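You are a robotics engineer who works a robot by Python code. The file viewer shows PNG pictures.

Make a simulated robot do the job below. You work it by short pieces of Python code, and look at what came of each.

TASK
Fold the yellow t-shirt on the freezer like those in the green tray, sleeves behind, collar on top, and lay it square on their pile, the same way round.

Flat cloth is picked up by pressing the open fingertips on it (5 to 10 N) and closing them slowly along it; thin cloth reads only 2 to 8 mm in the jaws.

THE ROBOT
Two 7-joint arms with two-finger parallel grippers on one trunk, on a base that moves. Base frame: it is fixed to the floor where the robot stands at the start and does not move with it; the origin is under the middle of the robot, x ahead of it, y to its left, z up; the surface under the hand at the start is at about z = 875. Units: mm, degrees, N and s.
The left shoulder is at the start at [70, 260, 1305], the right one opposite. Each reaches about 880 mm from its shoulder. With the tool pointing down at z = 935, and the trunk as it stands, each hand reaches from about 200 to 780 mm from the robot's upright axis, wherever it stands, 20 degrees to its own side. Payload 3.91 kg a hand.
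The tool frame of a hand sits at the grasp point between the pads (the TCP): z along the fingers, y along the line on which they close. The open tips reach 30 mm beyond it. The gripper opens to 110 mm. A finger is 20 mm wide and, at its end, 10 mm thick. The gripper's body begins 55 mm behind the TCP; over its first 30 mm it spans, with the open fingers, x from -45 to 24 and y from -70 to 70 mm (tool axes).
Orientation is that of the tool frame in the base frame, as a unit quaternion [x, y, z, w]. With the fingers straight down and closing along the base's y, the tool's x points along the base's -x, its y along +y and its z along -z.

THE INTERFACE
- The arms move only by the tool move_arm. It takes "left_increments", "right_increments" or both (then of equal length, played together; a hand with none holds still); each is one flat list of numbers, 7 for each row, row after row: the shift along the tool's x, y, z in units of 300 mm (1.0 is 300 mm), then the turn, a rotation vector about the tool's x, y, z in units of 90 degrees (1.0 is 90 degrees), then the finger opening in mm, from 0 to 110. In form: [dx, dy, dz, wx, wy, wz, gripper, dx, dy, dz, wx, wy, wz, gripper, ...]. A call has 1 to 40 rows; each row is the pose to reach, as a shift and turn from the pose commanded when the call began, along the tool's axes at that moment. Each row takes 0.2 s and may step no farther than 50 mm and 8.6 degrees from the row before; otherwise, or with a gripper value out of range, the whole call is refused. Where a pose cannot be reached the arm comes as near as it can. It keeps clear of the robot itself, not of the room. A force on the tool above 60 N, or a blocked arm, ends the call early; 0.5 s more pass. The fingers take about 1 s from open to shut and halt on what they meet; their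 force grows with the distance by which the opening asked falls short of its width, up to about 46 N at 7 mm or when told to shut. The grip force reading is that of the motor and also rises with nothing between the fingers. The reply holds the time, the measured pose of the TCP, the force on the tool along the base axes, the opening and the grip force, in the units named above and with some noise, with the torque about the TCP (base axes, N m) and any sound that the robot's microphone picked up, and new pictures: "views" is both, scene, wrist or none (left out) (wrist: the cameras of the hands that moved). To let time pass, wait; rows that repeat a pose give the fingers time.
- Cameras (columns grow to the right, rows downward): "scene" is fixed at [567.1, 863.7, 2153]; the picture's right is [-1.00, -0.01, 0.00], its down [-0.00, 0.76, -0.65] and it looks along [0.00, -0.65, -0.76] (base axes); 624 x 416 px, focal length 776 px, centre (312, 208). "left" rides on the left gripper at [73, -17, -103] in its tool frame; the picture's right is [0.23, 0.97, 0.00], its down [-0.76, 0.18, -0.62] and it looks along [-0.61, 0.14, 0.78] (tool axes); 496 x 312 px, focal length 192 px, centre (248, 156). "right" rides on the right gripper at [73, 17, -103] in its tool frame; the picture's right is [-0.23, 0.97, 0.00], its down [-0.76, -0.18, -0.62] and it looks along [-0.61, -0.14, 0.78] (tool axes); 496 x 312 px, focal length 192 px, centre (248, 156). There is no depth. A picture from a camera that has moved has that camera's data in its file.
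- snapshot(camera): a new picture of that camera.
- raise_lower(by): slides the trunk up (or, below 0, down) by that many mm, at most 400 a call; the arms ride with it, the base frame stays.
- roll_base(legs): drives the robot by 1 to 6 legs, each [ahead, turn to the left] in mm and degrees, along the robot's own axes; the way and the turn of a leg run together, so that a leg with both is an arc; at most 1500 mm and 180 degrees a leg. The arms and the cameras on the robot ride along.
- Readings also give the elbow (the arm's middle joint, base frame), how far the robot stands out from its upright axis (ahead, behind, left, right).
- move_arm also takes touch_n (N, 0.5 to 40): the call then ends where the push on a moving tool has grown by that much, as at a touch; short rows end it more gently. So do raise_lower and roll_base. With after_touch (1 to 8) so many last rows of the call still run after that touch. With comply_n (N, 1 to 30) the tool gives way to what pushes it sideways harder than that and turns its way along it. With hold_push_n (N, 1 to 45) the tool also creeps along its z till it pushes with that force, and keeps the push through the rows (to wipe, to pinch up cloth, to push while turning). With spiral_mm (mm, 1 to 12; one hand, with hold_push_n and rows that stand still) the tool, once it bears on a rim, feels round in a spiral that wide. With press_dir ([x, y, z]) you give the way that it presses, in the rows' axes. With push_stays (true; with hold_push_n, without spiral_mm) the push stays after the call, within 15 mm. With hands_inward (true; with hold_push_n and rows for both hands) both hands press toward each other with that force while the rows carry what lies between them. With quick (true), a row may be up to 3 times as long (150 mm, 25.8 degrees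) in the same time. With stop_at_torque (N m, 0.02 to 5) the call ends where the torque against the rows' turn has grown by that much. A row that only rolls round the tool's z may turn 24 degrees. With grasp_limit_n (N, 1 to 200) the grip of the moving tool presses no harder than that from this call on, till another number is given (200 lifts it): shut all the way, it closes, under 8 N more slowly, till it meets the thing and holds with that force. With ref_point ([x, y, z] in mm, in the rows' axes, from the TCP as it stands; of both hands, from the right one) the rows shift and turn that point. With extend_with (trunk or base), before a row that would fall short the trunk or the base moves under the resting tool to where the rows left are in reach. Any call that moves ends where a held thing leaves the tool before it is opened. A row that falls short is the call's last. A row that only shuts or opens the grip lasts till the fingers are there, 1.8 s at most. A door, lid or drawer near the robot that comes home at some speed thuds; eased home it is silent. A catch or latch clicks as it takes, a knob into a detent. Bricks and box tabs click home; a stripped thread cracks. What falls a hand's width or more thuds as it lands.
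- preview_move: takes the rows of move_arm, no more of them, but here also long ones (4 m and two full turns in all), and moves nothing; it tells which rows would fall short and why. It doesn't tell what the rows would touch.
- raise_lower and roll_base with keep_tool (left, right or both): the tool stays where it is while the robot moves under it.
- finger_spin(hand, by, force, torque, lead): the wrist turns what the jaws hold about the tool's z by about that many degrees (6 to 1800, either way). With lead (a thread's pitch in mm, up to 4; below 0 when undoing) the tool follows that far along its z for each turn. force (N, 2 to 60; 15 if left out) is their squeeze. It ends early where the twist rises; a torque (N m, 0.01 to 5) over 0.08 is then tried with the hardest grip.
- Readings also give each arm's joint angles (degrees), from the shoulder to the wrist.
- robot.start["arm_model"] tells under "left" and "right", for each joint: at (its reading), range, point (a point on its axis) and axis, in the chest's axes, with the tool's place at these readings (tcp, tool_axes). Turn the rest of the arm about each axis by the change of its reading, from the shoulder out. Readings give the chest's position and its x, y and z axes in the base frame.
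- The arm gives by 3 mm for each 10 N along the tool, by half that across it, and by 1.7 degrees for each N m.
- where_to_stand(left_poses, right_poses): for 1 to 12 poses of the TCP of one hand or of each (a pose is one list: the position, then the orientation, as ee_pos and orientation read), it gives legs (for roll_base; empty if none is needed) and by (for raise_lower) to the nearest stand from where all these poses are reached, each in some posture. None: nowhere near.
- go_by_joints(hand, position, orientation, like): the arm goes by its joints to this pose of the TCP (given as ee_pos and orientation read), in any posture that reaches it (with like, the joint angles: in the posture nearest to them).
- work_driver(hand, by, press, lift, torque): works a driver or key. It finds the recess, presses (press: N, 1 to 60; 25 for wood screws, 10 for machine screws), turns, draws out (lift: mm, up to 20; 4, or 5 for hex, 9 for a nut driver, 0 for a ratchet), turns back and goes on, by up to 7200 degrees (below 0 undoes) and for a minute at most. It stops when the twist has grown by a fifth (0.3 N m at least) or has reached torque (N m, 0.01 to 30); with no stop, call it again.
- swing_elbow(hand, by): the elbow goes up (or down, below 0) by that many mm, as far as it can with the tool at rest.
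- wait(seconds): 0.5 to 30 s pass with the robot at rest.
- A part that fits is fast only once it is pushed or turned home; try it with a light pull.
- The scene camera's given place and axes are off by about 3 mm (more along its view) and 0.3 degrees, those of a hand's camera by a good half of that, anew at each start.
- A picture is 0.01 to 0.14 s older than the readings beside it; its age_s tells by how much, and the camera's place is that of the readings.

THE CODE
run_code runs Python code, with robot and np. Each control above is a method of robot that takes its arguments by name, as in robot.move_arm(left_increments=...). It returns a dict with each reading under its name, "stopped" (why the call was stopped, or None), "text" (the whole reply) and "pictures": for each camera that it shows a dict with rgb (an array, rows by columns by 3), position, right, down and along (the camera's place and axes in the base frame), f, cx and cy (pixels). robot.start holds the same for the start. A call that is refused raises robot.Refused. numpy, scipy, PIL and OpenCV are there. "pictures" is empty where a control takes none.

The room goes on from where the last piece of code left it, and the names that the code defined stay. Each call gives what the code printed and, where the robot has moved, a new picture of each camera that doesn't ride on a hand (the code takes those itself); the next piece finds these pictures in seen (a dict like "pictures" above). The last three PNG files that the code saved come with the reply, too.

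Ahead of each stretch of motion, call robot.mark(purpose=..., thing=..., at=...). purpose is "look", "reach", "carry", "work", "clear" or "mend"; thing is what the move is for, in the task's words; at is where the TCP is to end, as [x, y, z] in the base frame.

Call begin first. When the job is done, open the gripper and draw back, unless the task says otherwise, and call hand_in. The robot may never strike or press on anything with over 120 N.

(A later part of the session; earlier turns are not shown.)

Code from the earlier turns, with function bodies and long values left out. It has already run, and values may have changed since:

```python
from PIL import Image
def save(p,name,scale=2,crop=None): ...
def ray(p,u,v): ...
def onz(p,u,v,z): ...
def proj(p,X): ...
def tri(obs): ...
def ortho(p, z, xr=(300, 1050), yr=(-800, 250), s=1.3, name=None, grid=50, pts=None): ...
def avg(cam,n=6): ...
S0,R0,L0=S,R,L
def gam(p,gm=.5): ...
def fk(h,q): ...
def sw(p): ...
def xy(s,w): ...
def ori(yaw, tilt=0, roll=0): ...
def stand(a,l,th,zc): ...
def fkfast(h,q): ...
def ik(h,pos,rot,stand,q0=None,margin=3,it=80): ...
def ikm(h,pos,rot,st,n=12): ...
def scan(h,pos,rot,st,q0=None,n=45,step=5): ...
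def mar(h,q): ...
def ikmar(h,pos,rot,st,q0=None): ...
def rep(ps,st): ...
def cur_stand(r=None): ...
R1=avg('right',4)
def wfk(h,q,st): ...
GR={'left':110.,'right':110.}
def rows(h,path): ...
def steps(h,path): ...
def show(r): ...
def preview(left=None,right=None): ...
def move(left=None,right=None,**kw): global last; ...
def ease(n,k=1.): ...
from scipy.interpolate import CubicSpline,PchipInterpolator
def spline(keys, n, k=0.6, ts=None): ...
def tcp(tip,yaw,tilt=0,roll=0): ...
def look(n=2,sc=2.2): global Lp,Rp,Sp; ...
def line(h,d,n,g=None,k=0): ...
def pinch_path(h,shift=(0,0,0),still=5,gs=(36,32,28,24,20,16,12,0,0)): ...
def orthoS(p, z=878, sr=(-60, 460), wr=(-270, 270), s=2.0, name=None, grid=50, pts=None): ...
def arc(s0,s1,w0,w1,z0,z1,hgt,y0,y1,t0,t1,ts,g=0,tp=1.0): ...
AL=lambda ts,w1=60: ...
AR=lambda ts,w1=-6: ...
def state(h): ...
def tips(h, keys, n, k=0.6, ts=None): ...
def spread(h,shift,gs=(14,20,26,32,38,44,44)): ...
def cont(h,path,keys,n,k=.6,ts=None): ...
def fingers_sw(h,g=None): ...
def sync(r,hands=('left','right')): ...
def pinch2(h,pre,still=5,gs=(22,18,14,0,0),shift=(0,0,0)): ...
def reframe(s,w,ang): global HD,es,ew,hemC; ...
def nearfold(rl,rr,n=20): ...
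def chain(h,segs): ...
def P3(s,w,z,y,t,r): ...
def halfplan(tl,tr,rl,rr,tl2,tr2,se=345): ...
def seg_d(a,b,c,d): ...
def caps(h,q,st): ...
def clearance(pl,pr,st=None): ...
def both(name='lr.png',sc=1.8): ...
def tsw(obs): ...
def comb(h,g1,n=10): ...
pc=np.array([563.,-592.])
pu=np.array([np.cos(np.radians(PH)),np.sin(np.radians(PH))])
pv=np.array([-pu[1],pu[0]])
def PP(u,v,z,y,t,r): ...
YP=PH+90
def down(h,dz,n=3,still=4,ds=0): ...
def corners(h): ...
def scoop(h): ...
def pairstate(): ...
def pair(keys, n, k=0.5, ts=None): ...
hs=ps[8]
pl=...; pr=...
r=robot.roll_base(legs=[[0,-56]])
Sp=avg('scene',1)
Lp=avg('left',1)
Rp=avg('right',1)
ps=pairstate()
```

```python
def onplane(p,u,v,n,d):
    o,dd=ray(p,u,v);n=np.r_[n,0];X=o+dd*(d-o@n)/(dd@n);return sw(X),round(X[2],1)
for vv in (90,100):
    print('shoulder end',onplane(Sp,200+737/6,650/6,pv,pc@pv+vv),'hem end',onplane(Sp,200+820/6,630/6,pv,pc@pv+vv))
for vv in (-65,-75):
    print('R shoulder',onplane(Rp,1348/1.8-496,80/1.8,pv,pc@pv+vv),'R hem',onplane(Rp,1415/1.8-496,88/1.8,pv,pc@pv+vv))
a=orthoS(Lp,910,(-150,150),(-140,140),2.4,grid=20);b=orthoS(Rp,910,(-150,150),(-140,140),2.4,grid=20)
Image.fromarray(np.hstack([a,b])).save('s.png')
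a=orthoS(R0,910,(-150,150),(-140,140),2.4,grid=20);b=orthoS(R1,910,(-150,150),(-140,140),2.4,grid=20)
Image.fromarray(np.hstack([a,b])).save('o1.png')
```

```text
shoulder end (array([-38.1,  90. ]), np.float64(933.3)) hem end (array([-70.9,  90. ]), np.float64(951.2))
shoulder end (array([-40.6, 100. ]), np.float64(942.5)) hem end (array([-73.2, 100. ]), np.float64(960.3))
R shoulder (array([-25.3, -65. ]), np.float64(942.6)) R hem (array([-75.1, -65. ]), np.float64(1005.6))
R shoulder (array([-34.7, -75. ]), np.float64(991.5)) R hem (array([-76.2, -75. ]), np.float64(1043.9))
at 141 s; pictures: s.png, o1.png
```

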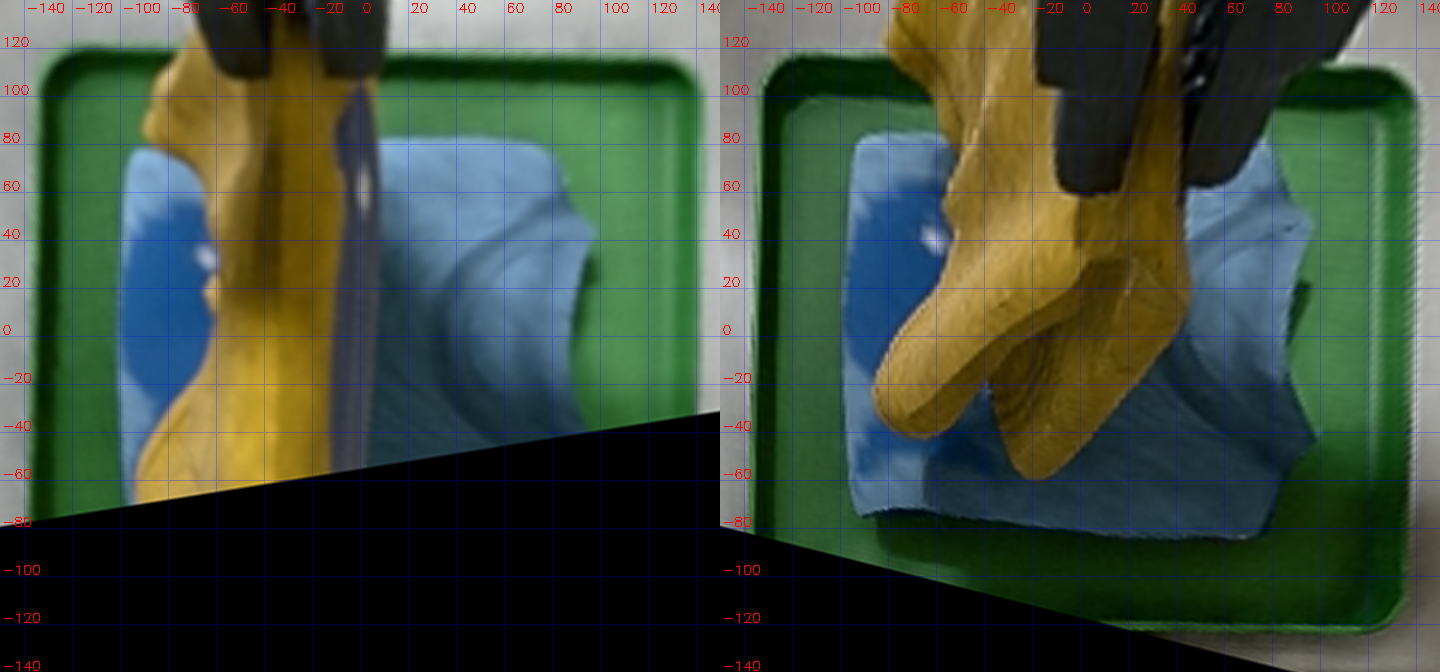

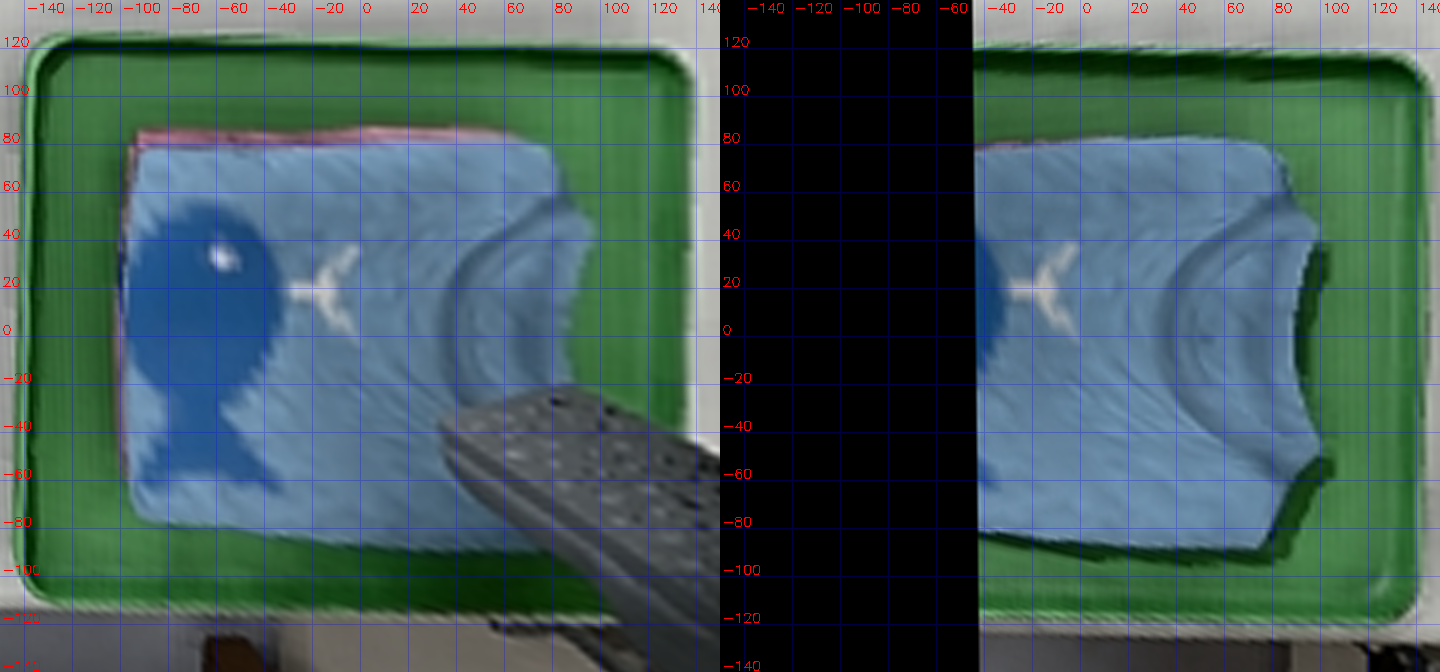

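```python
hs=ps[8]
def KP(u,z,rl,tl=-13,tr=3,v=0,g=0,dy=0): return [*xy(u,v),z,YP+dy,tl,tr,rl,rl,hs,g]
for rl in (-45,-35,-28):
    pl,pr=pair([KP(30,1120,-22),KP(95,1112,-35),KP(68,1060,-38),KP(15,1030,-40),KP(-42,982,(rl-40)/2),KP(-79,935,rl),KP(-115,950,rl)],36,0)
    preview(pl,pr);print(min(clearance(pl,pr)))
```

```text
L steps (np.float64(15.5), np.float64(3.0))
R steps (np.float64(15.5), np.float64(3.0))
left hand would fall short: row 33, 34, 35, 36 (row 33: joint 2, 5 at its end (1 is at the shoulder); short by 5.0 mm and 0.0 degrees; the last pose is in reach with the trunk moved by 50.0 mm; with extend_with the robot looks for a place from which the rows are in reach)
(21, 'cam', 'hand')
L steps (np.float64(15.3), np.float64(3.0))
R steps (np.float64(15.3), np.float64(3.0))
every row is in reach
(21, 'cam', 'hand')
L steps (np.float64(15.3), np.float64(3.0))
R steps (np.float64(15.3), np.float64(3.0))
every row is in reach
(21, 'cam', 'hand')
at 146 s; pictures: scene
```

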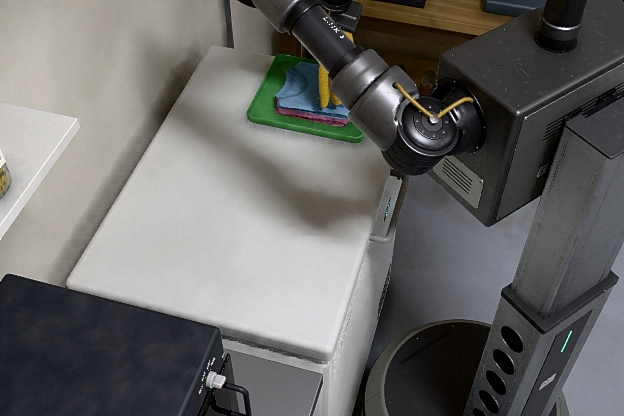

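```python
pl,pr=pair([KP(30,1122,-24),KP(100,1108,-38)],12,.8)
robot.mark(purpose='carry',thing='folded yellow t-shirt onto the pile in the green tray',at=[*map(float,xy(-98,-59)),958.])
r=move(pl,pr)
Sp=avg('scene',1);Lp=avg('left',1);Rp=avg('right',1);both()
save(gam(Sp,.8),'s.png',6,(200,0,420,180))
```

```text
t 150.1 stopped None
left [658.8, -549.5, 1131.2] F [-0.2, -1.0, -0.2] T [0.05, 0.04, 0.05] w 6.7 gf 17.8 q [ 114.   10. -121.   97.  -70.  -18.  -60.] [643.0, -283.0, 1444.0]
right [624.9, -672.8, 1131.7] F [0.4, 0.9, -0.1] T [-0.03, 0.09, -0.02] w 6.4 gf 14.4 q [ 101.   -1. -108.   57.  -43.    7.   26.] [229.0, -609.0, 1365.0]
   left joints allow a turn about the tool's z of: [120.0, -230.0]
   right joints allow a turn about the tool's z of: [240.0, -230.0]
at 150 s; pictures: scene, lr.png, s.png
```

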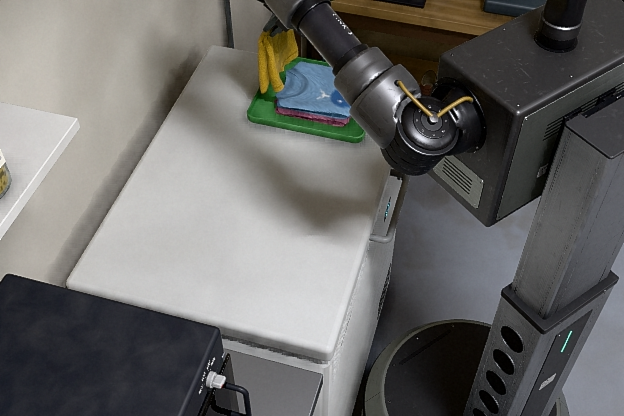

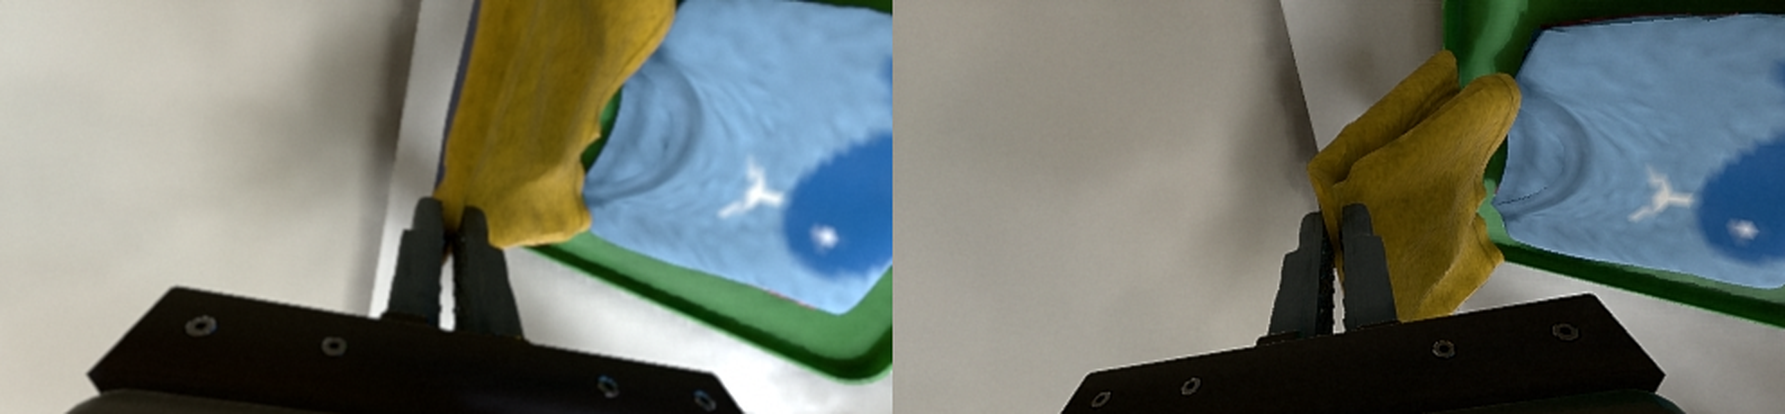

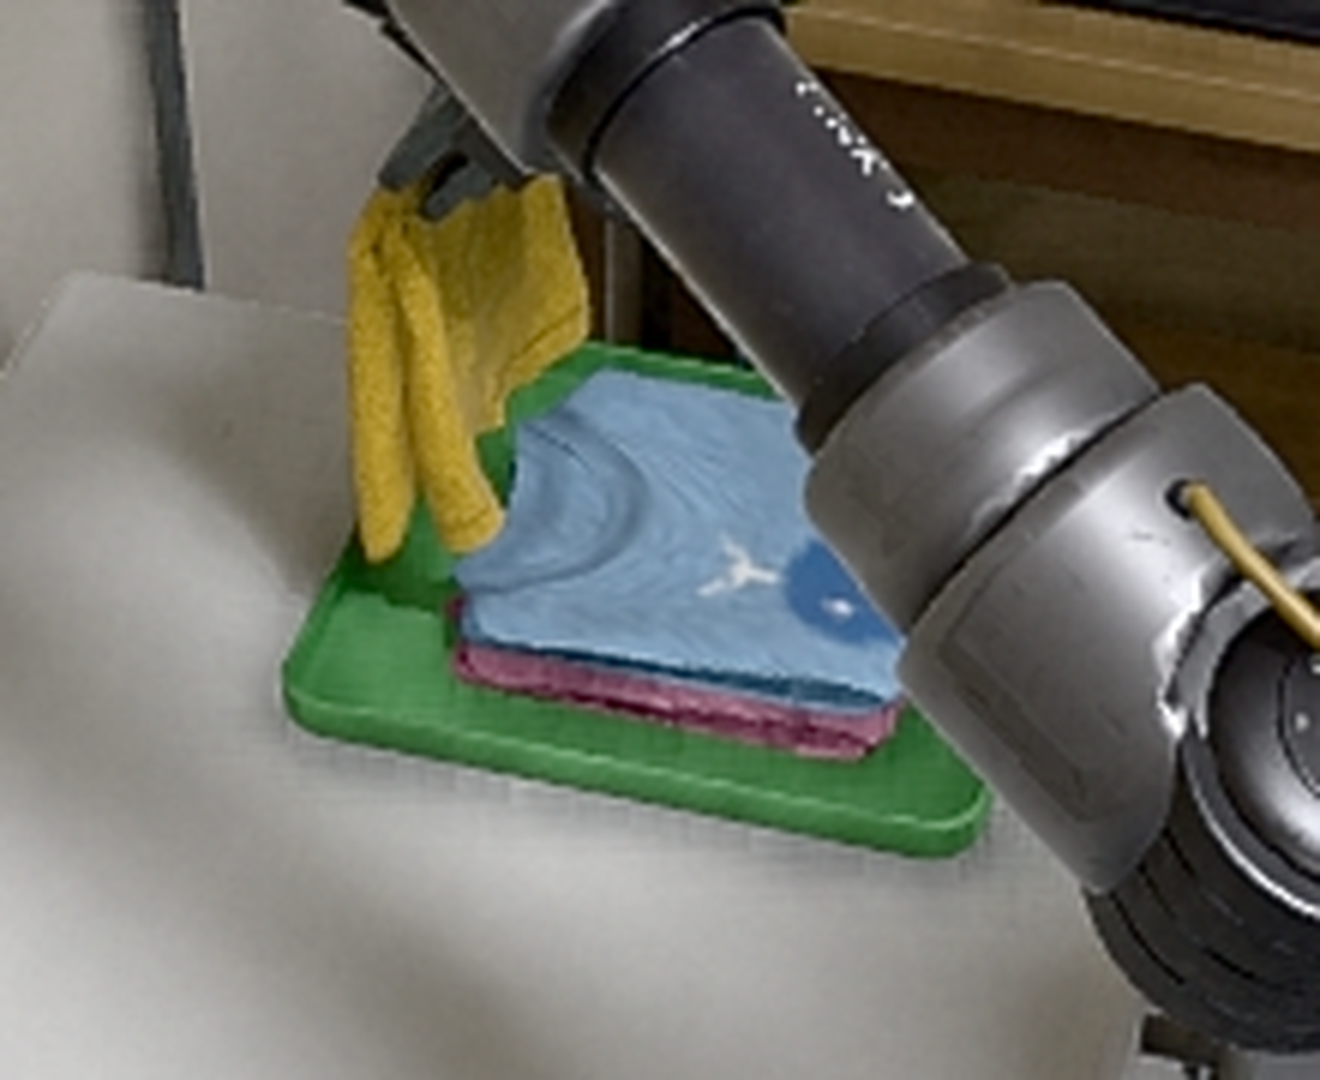

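```python
for vv in (70,80):
    print(vv,'shoulder',onplane(Sp,200+377/6,562/6,pv,pc@pv+vv),'hem',onplane(Sp,200+465/6,552/6,pv,pc@pv+vv),onplane(Sp,200+503/6,520/6,pv,pc@pv+vv-15))
for vv in (-65,-78): print('right hem',onplane(Sp,200+587/6,335/6,pv,pc@pv+vv))
print('hem mid',onplane(Sp,200+500/6,428/6,pv,pc@pv+0))
print(tri([(Sp,200+500/6,428/6),(Lp,600/1.8,135/1.8),(Rp,1480/1.8-496,208/1.8)]))
X=tri([(Sp,200+587/6,335/6),(Rp,1518/1.8-496,90/1.8)]);print(X,sw(X[0]))
X=tri([(Sp,200+503/6,520/6),(Lp,590/1.8,225/1.8),(Rp,1503/1.8-496,260/1.8)]);print(X,sw(X[0]))
```

```text
70 shoulder (array([115.1,  70. ]), np.float64(926.8)) hem (array([78.1, 70. ]), np.float64(940.3)) (array([66.7, 55. ]), np.float64(946.9))
80 shoulder (array([111.5,  80. ]), np.float64(935.9)) hem (array([74.7, 80. ]), np.float64(949.3)) (array([63.5, 65. ]), np.float64(955.8))
right hem (array([ 66.1, -65. ]), np.float64(947.3))
right hem (array([ 69.9, -78. ]), np.float64(936.6))
hem mid (array([84.2,  0. ]), np.float64(946.0))
(array([ 647.3, -601.9,  963.1]), [array([-1.5, -2.5]), array([-2.3,  5.5]), array([ 4.8, -3.8])])
(array([ 614.6, -669.7,  950.8]), [array([-1.8, -0.6]), array([ 4.7, -0.9])]) [ 69.7 -61.9]
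(array([ 644.7, -544.7,  959. ]), [array([-1.6, -0.9]), array([0.3, 1.1]), array([ 2.6, -0.7])]) [66.9 66.6]
at 150 s; pictures: none, as the robot has not moved
```

```python
pl,pr=pair([KP(112,1085,-39),KP(104,1064,-40),KP(66,1054,-40),KP(18,1033,-40)],18,.4,ts=[0,.2,.4,.68,1])
r=move(pl,pr)
Sp=avg('scene',1);Lp=avg('left',1);Rp=avg('right',1);both()
save(gam(Sp,.8),'s.png',7,(220,10,400,160))
```

```text
t 155.1 stopped None
left [577.7, -528.8, 1056.0] F [0.1, -0.8, -0.5] T [0.04, 0.04, 0.04] w 6.7 gf 17.5 q [ 110.   -3. -127.  105.  -73.  -24.  -38.] [582.0, -340.0, 1412.0]
right [544.8, -651.4, 1056.1] F [0.6, 0.9, 0.3] T [-0.05, 0.13, -0.05] w 6.4 gf 14.1 q [  96.   13. -110.   84.  -36.  -11.   30.] [155.0, -664.0, 1330.0]
   left joints allow a turn about the tool's z of: [140.0, -210.0]
   right joints allow a turn about the tool's z of: [190.0, -220.0]
at 155 s; pictures: scene, lr.png, s.png
```

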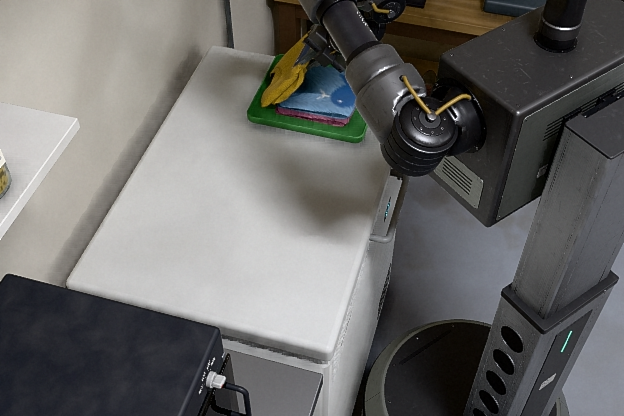

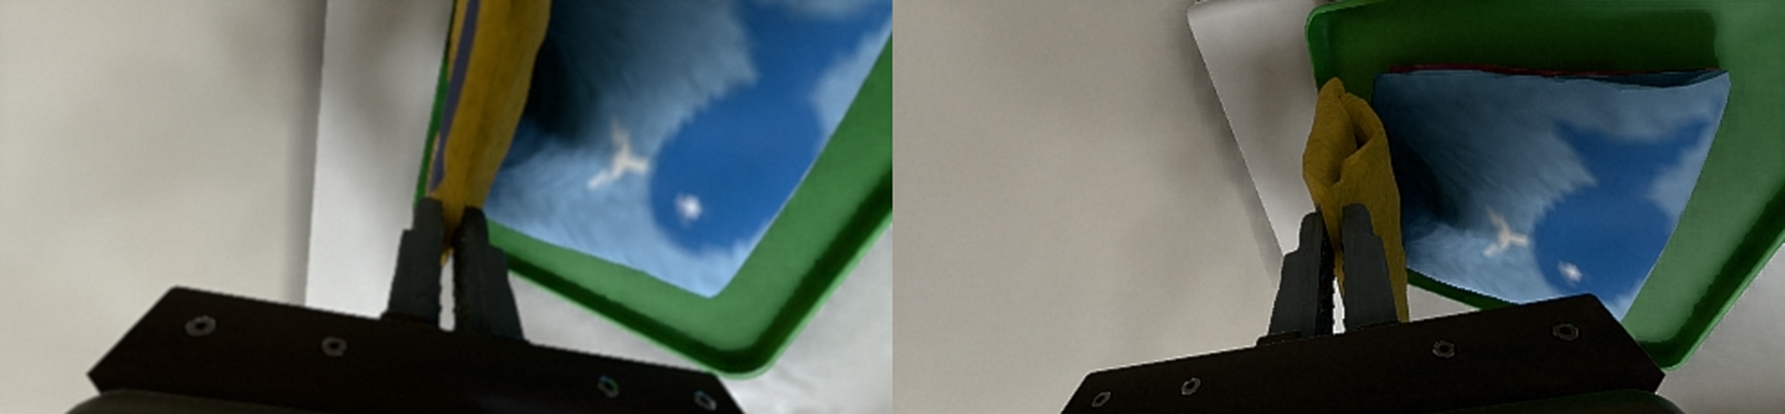

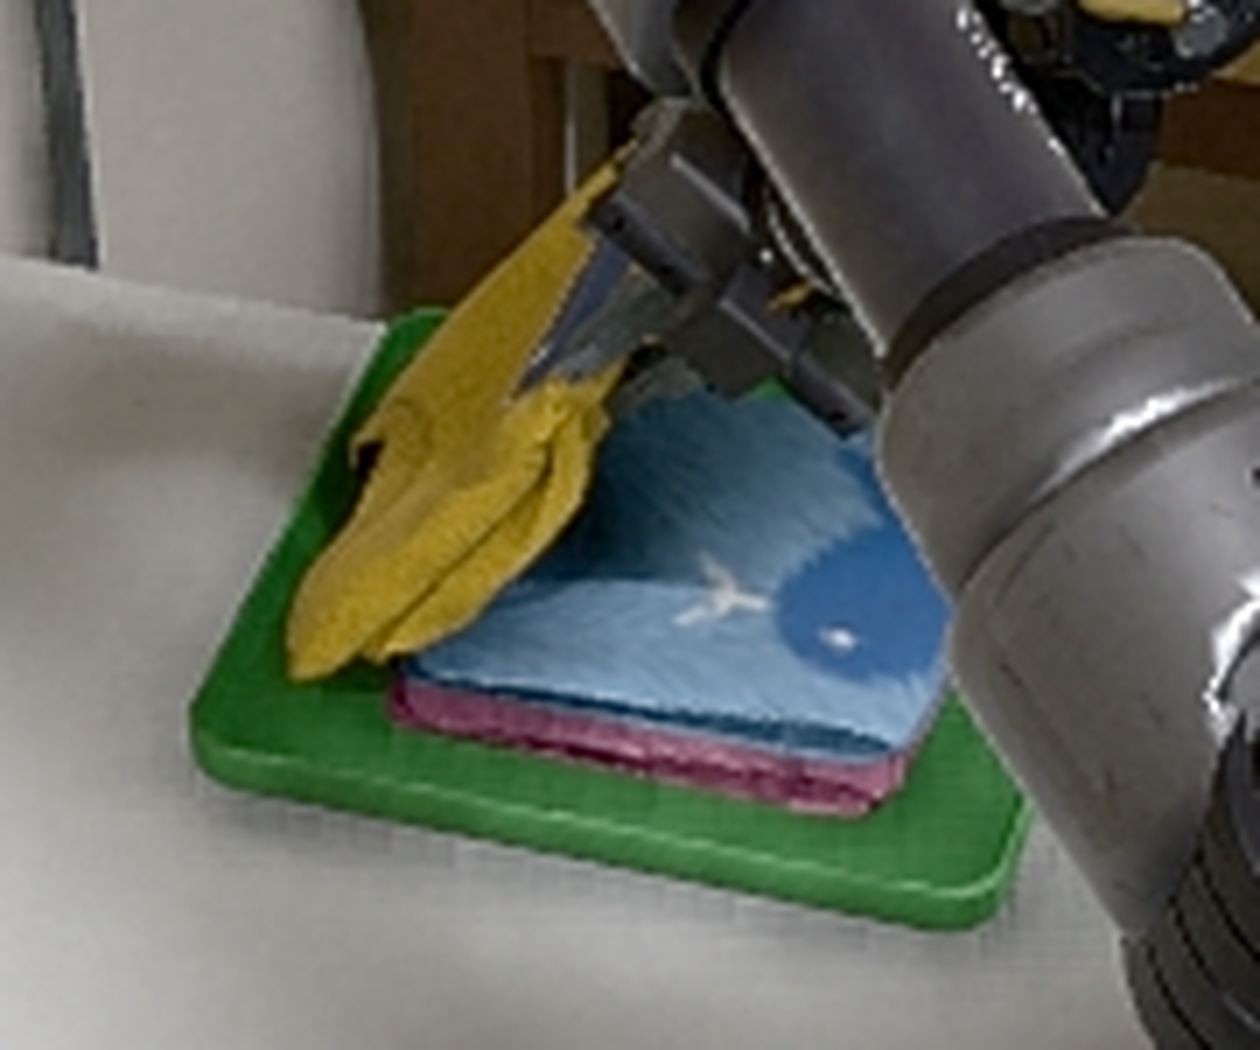

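```python
pl,pr=pair([KP(-28,1000,-40),KP(-60,965,-40),KP(-76,938,-40)],13,.5)
preview(pl,pr)
r=move(pl,pr)
Sp=avg('scene',2);Lp=avg('left',2);Rp=avg('right',2);both()
save(gam(Sp,.8),'s.png',7,(220,10,400,160))
```

```text
L steps (np.float64(14.9), np.float64(0.0))
R steps (np.float64(14.9), np.float64(0.0))
every row is in reach
t 158.2 stopped None
left [486.9, -504.8, 961.0] F [0.8, -0.8, 0.2] T [0.03, 0.05, 0.02] w 7.0 gf 18.0 q [  98.  -18. -132.  103.  -78.  -28.  -19.] [498.0, -390.0, 1334.0]
right [454.3, -628.0, 961.1] F [0.5, 0.7, 0.5] T [-0.03, 0.08, -0.02] w 6.4 gf 14.8 q [  87.   24. -115.  100.  -27.  -25.   23.] [89.0, -689.0, 1270.0]
   left joints allow a turn about the tool's z of: [150.0, -190.0]
   right joints allow a turn about the tool's z of: [190.0, -210.0]
at 159 s; pictures: scene, lr.png, s.png
```

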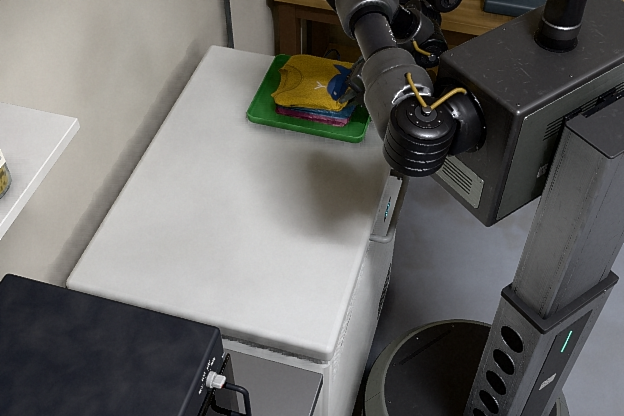

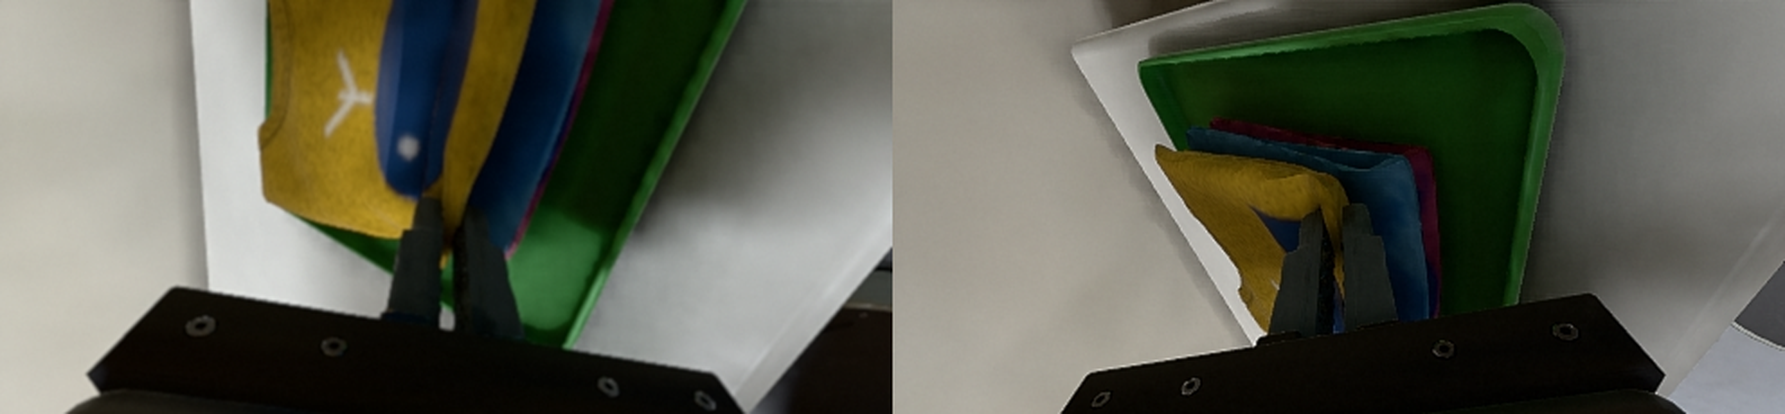

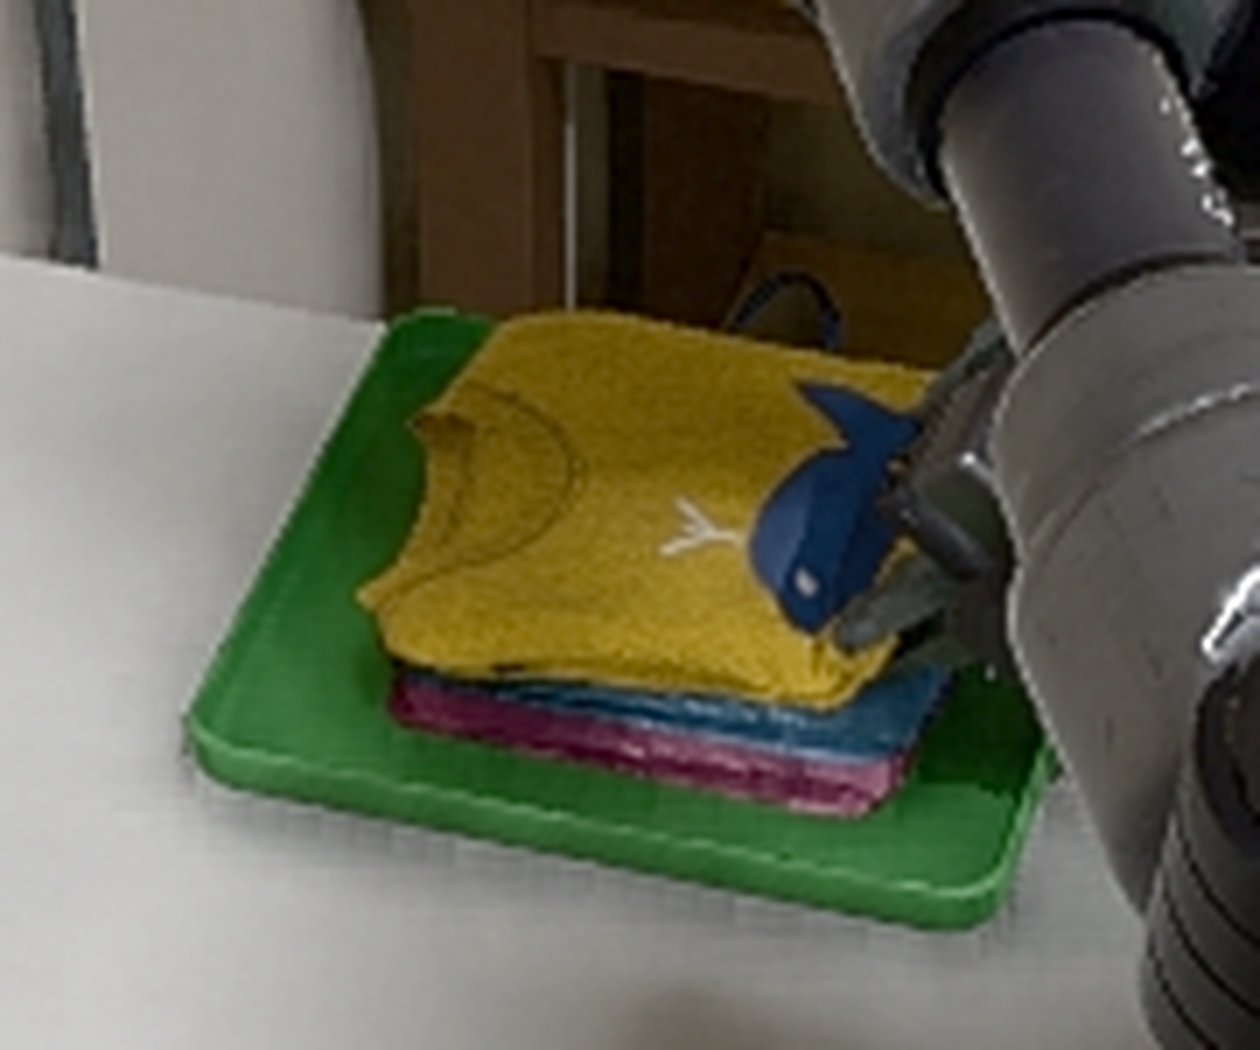

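```python
print('blue',sw(onz(S0,275.3,96,909)),sw(onz(S0,286.3,70.4,911)))
for z in (915,922,930): print(z,sw(onz(Sp,271,95.4,z)),sw(onz(Sp,278.9,70.7,z)))
print('star',tsw([(Sp,220+706/7,10+533/7),(Lp,352/1.8,96/1.8)]))
print('eye',tsw([(Sp,220+805/7,10+581/7),(Lp,408/1.8,146/1.8)]))
print('shoulder R',tsw([(Sp,220+510/7,10+320/7),(Rp,1158/1.8-496,147/1.8)]))
print('shoulder L',tsw([(Sp,220+385/7,10+648/7),(Lp,264/1.8,198/1.8)]))
print('blue star',tsw([(S0,235+706/8,45+404/8),(R0,591/3,338/3),(R1,584/2.5,56/2.5)]))
a=orthoS(S0,910,(-150,150),(-140,140),2.4,grid=20);b=orthoS(Sp,930,(-150,150),(-140,140),2.4,grid=20)
Image.fromarray(np.hstack([a,b])).save('s.png')
```

```text
blue [90.5 50.9] [ 91.2 -46.2]
915 [98.9 58.1] [107.2 -35.7]
922 [96.2 65.7] [104.5 -27.5]
930 [93.2 74.4] [101.4 -18.2]
star (array([-13.5,  19.9]), np.float64(941.3), [array([-0.5, -1.2]), array([3.3, 2.8])])
eye (array([-51.3,  33.5]), np.float64(939.3), [array([-0.8, -1.1]), array([3.5, 2.4])])
shoulder R (array([ 83.8, -81.1]), np.float64(931.9), [array([ 0., -0.]), array([0.1, 0.1])])
shoulder L (array([77.6, 96.9]), np.float64(934.0), [array([-0.5, -1.2]), array([2.4, 1.5])])
blue star (array([-16.5,  18.6]), np.float64(909.7), [array([-1.7, -0.6]), array([ 0.4, -0.8]), array([-0.6, -2.1])])
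at 159 s; pictures: s.png
```

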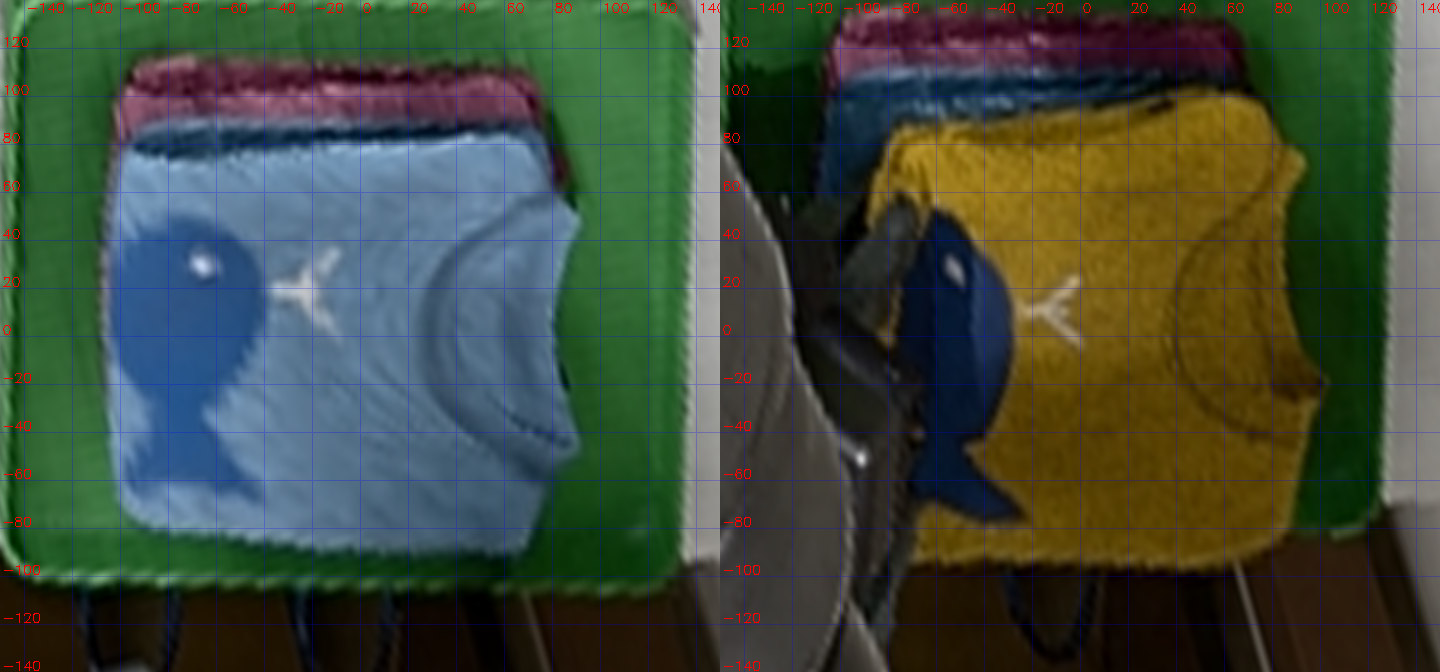

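```python
pl,pr=pair([KP(-85,927,-40,v=-4)],5,.5)
def release(h,path):
    p,ro,_=path[-1];M=ro.as_matrix();out=list(path)
    for g in (14,19,24,24): out.append((p-M[:,1]*(g-7)/2,ro,g))
    p1=out[-1][0]
    for t in ease(6,.3): out.append((p1+t*np.r_[-26*pu,22],ro,24))
    return out
pl=release('left',pl);pr=release('right',pr)
preview(pl,pr)
```

```text
L steps (np.float64(6.5), np.float64(0.0))
R steps (np.float64(6.5), np.float64(0.0))
every row is in reach
at 159 s; pictures: scene
```

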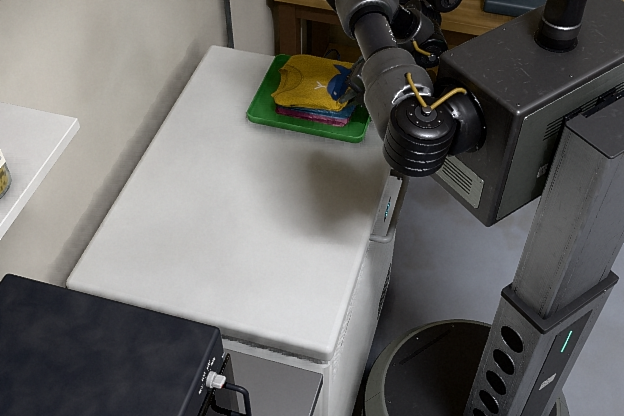

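```python
pl,pr=pair([KP(-85,927,-40,v=-4)],5,.5)
def release(h,path):
    p,ro,_=path[-1];M=ro.as_matrix();out=list(path)
    for g in (14,19,24,24): out.append((p-M[:,1]*(g-7)/2,ro,g))
    p1=out[-1][0]
    for t in ease(7,.3): out.append((p1+np.r_[-27*pu*t,10*t+12*t**3],ro,24))
    return out
pl=release('left',pl);pr=release('right',pr)
r=move(pl[:5],pr[:5])
robot.mark(purpose='clear',thing='folded yellow t-shirt on the pile',at=[float(v) for v in pr[-1][0]])
r=move(pl[5:],pr[5:])
Sp=avg('scene',3);Lp=avg('left',2);Rp=avg('right',2);both()
save(gam(Sp,.8),'s.png',7,(220,10,400,160))
```

```text
t 160.6 stopped None
left [478.1, -505.8, 952.3] F [2.0, -0.5, 7.0] T [-0.05, -0.16, 0.03] w 7.2 gf 20.3 q [  97.  -20. -133.  101.  -79.  -28.  -18.] [486.0, -393.0, 1323.0]
right [444.9, -629.0, 951.4] F [2.5, 1.2, 3.3] T [-0.03, -0.02, -0.03] w 6.7 gf 15.7 q [  85.   25. -115.  100.  -25.  -26.   21.] [80.0, -691.0, 1261.0]
   left joints allow a turn about the tool's z of: [150.0, -190.0]
   right joints allow a turn about the tool's z of: [170.0, -210.0]
t 163.6 stopped None
left [457.4, -500.7, 977.7] F [0.5, -0.5, -0.6] T [0.03, 0.02, 0.03] w 24.1 gf 0.0 q [ 100.  -21. -129.  105.  -82.  -25.  -14.] [475.0, -394.0, 1343.0]
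right [424.4, -624.2, 977.9] F [0.5, 0.1, 0.1] T [-0.01, 0.06, -0.03] w 23.8 gf 0.0 q [  89.   28. -115.  107.  -28.  -27.   25.] [63.0, -697.0, 1285.0]
   left joints allow a turn about the tool's z of: [150.0, -180.0]
   right joints allow a turn about the tool's z of: [160.0, -210.0]
at 164 s; pictures: scene, lr.png, s.png
```

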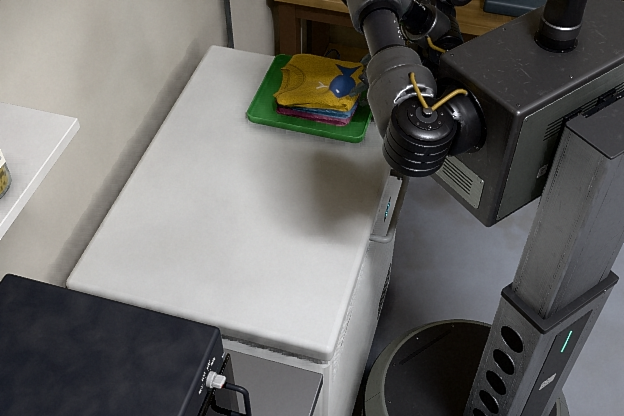

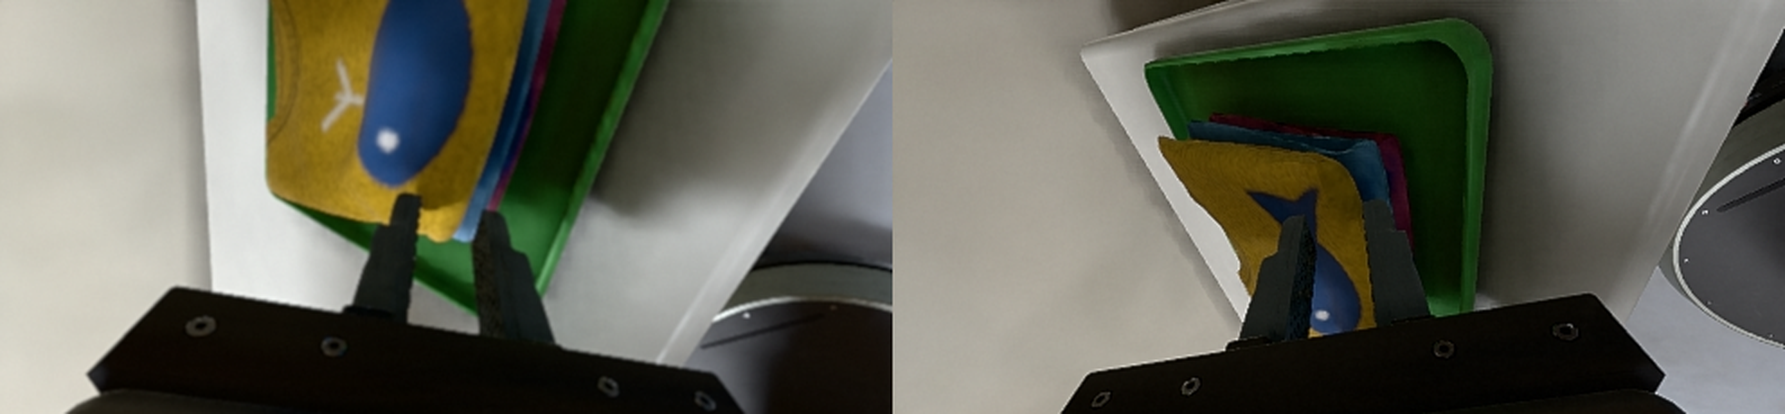

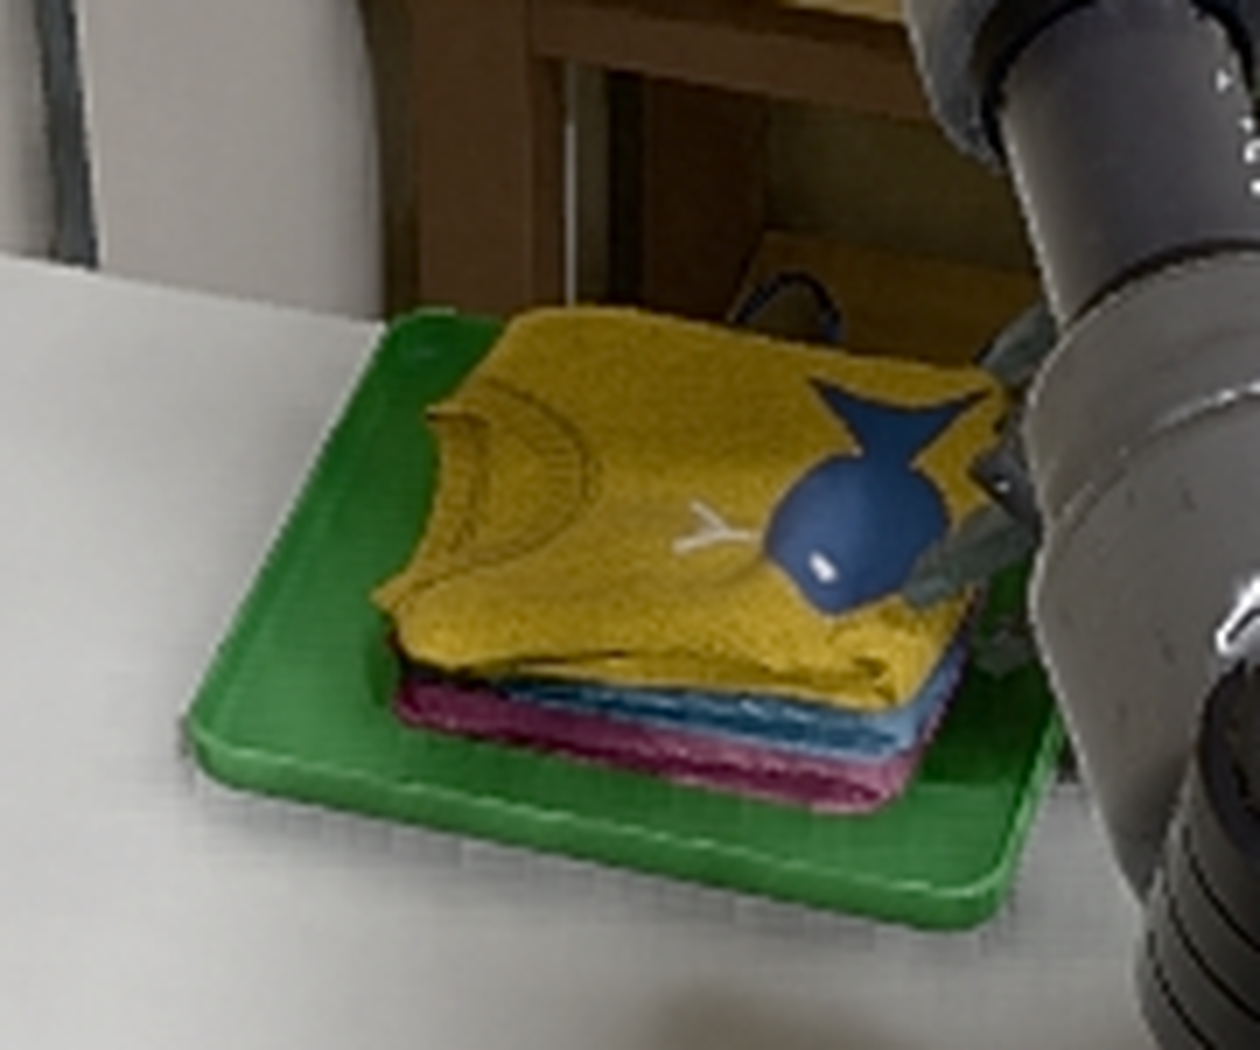

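```python
pl=tips('left',[[-112,95,1030,YP,-12,-25,70],[-110,150,1110,YP,-6,-12,110]],13,.7)
pr=tips('right',[[-112,-60,1030,YP,2,-25,70],[-110,-50,1110,YP,0,-12,110]],13,.7)
preview(pl,pr);print(min(clearance(pl,pr)))
robot.mark(purpose='clear',thing='folded yellow t-shirt on the pile',at=[float(v) for v in pr[-1][0]])
r=move(pl,pr)
Sp=avg('scene',5);Lp=avg('left',3);Rp=avg('right',4);both()
save(gam(Sp,.8),'s.png',7,(220,10,400,160))
a=orthoS(R0,910,(-150,150),(-140,140),2.6,grid=20);b=orthoS(Rp,932,(-150,150),(-140,140),2.6,grid=20)
Image.fromarray(np.hstack([a,b])).save('o1.png')
```

```text
L steps (np.float64(20.0), np.float64(3.0))
R steps (np.float64(17.5), np.float64(3.0))
every row is in reach
(23, 'cam', 'hand')
t 166.8 stopped None
left [488.5, -414.7, 1139.6] F [0.1, -0.5, 0.1] T [0.07, 0.02, 0.01] w 109.9 gf 0.1 q [ 124.   10. -112.  126.  -66.    8.  -28.] [621.0, -261.0, 1506.0]
right [436.4, -611.9, 1139.2] F [-0.2, 0.4, -0.1] T [-0.05, -0.03, -0.01] w 109.9 gf 0.1 q [ 114.   11. -111.   94.  -64.   14.   45.] [152.0, -634.0, 1448.0]
   left joints allow a turn about the tool's z of: [140.0, -200.0]
   right joints allow a turn about the tool's z of: [130.0, -230.0]
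at 167 s; pictures: scene, lr.png, s.png, o1.png
```

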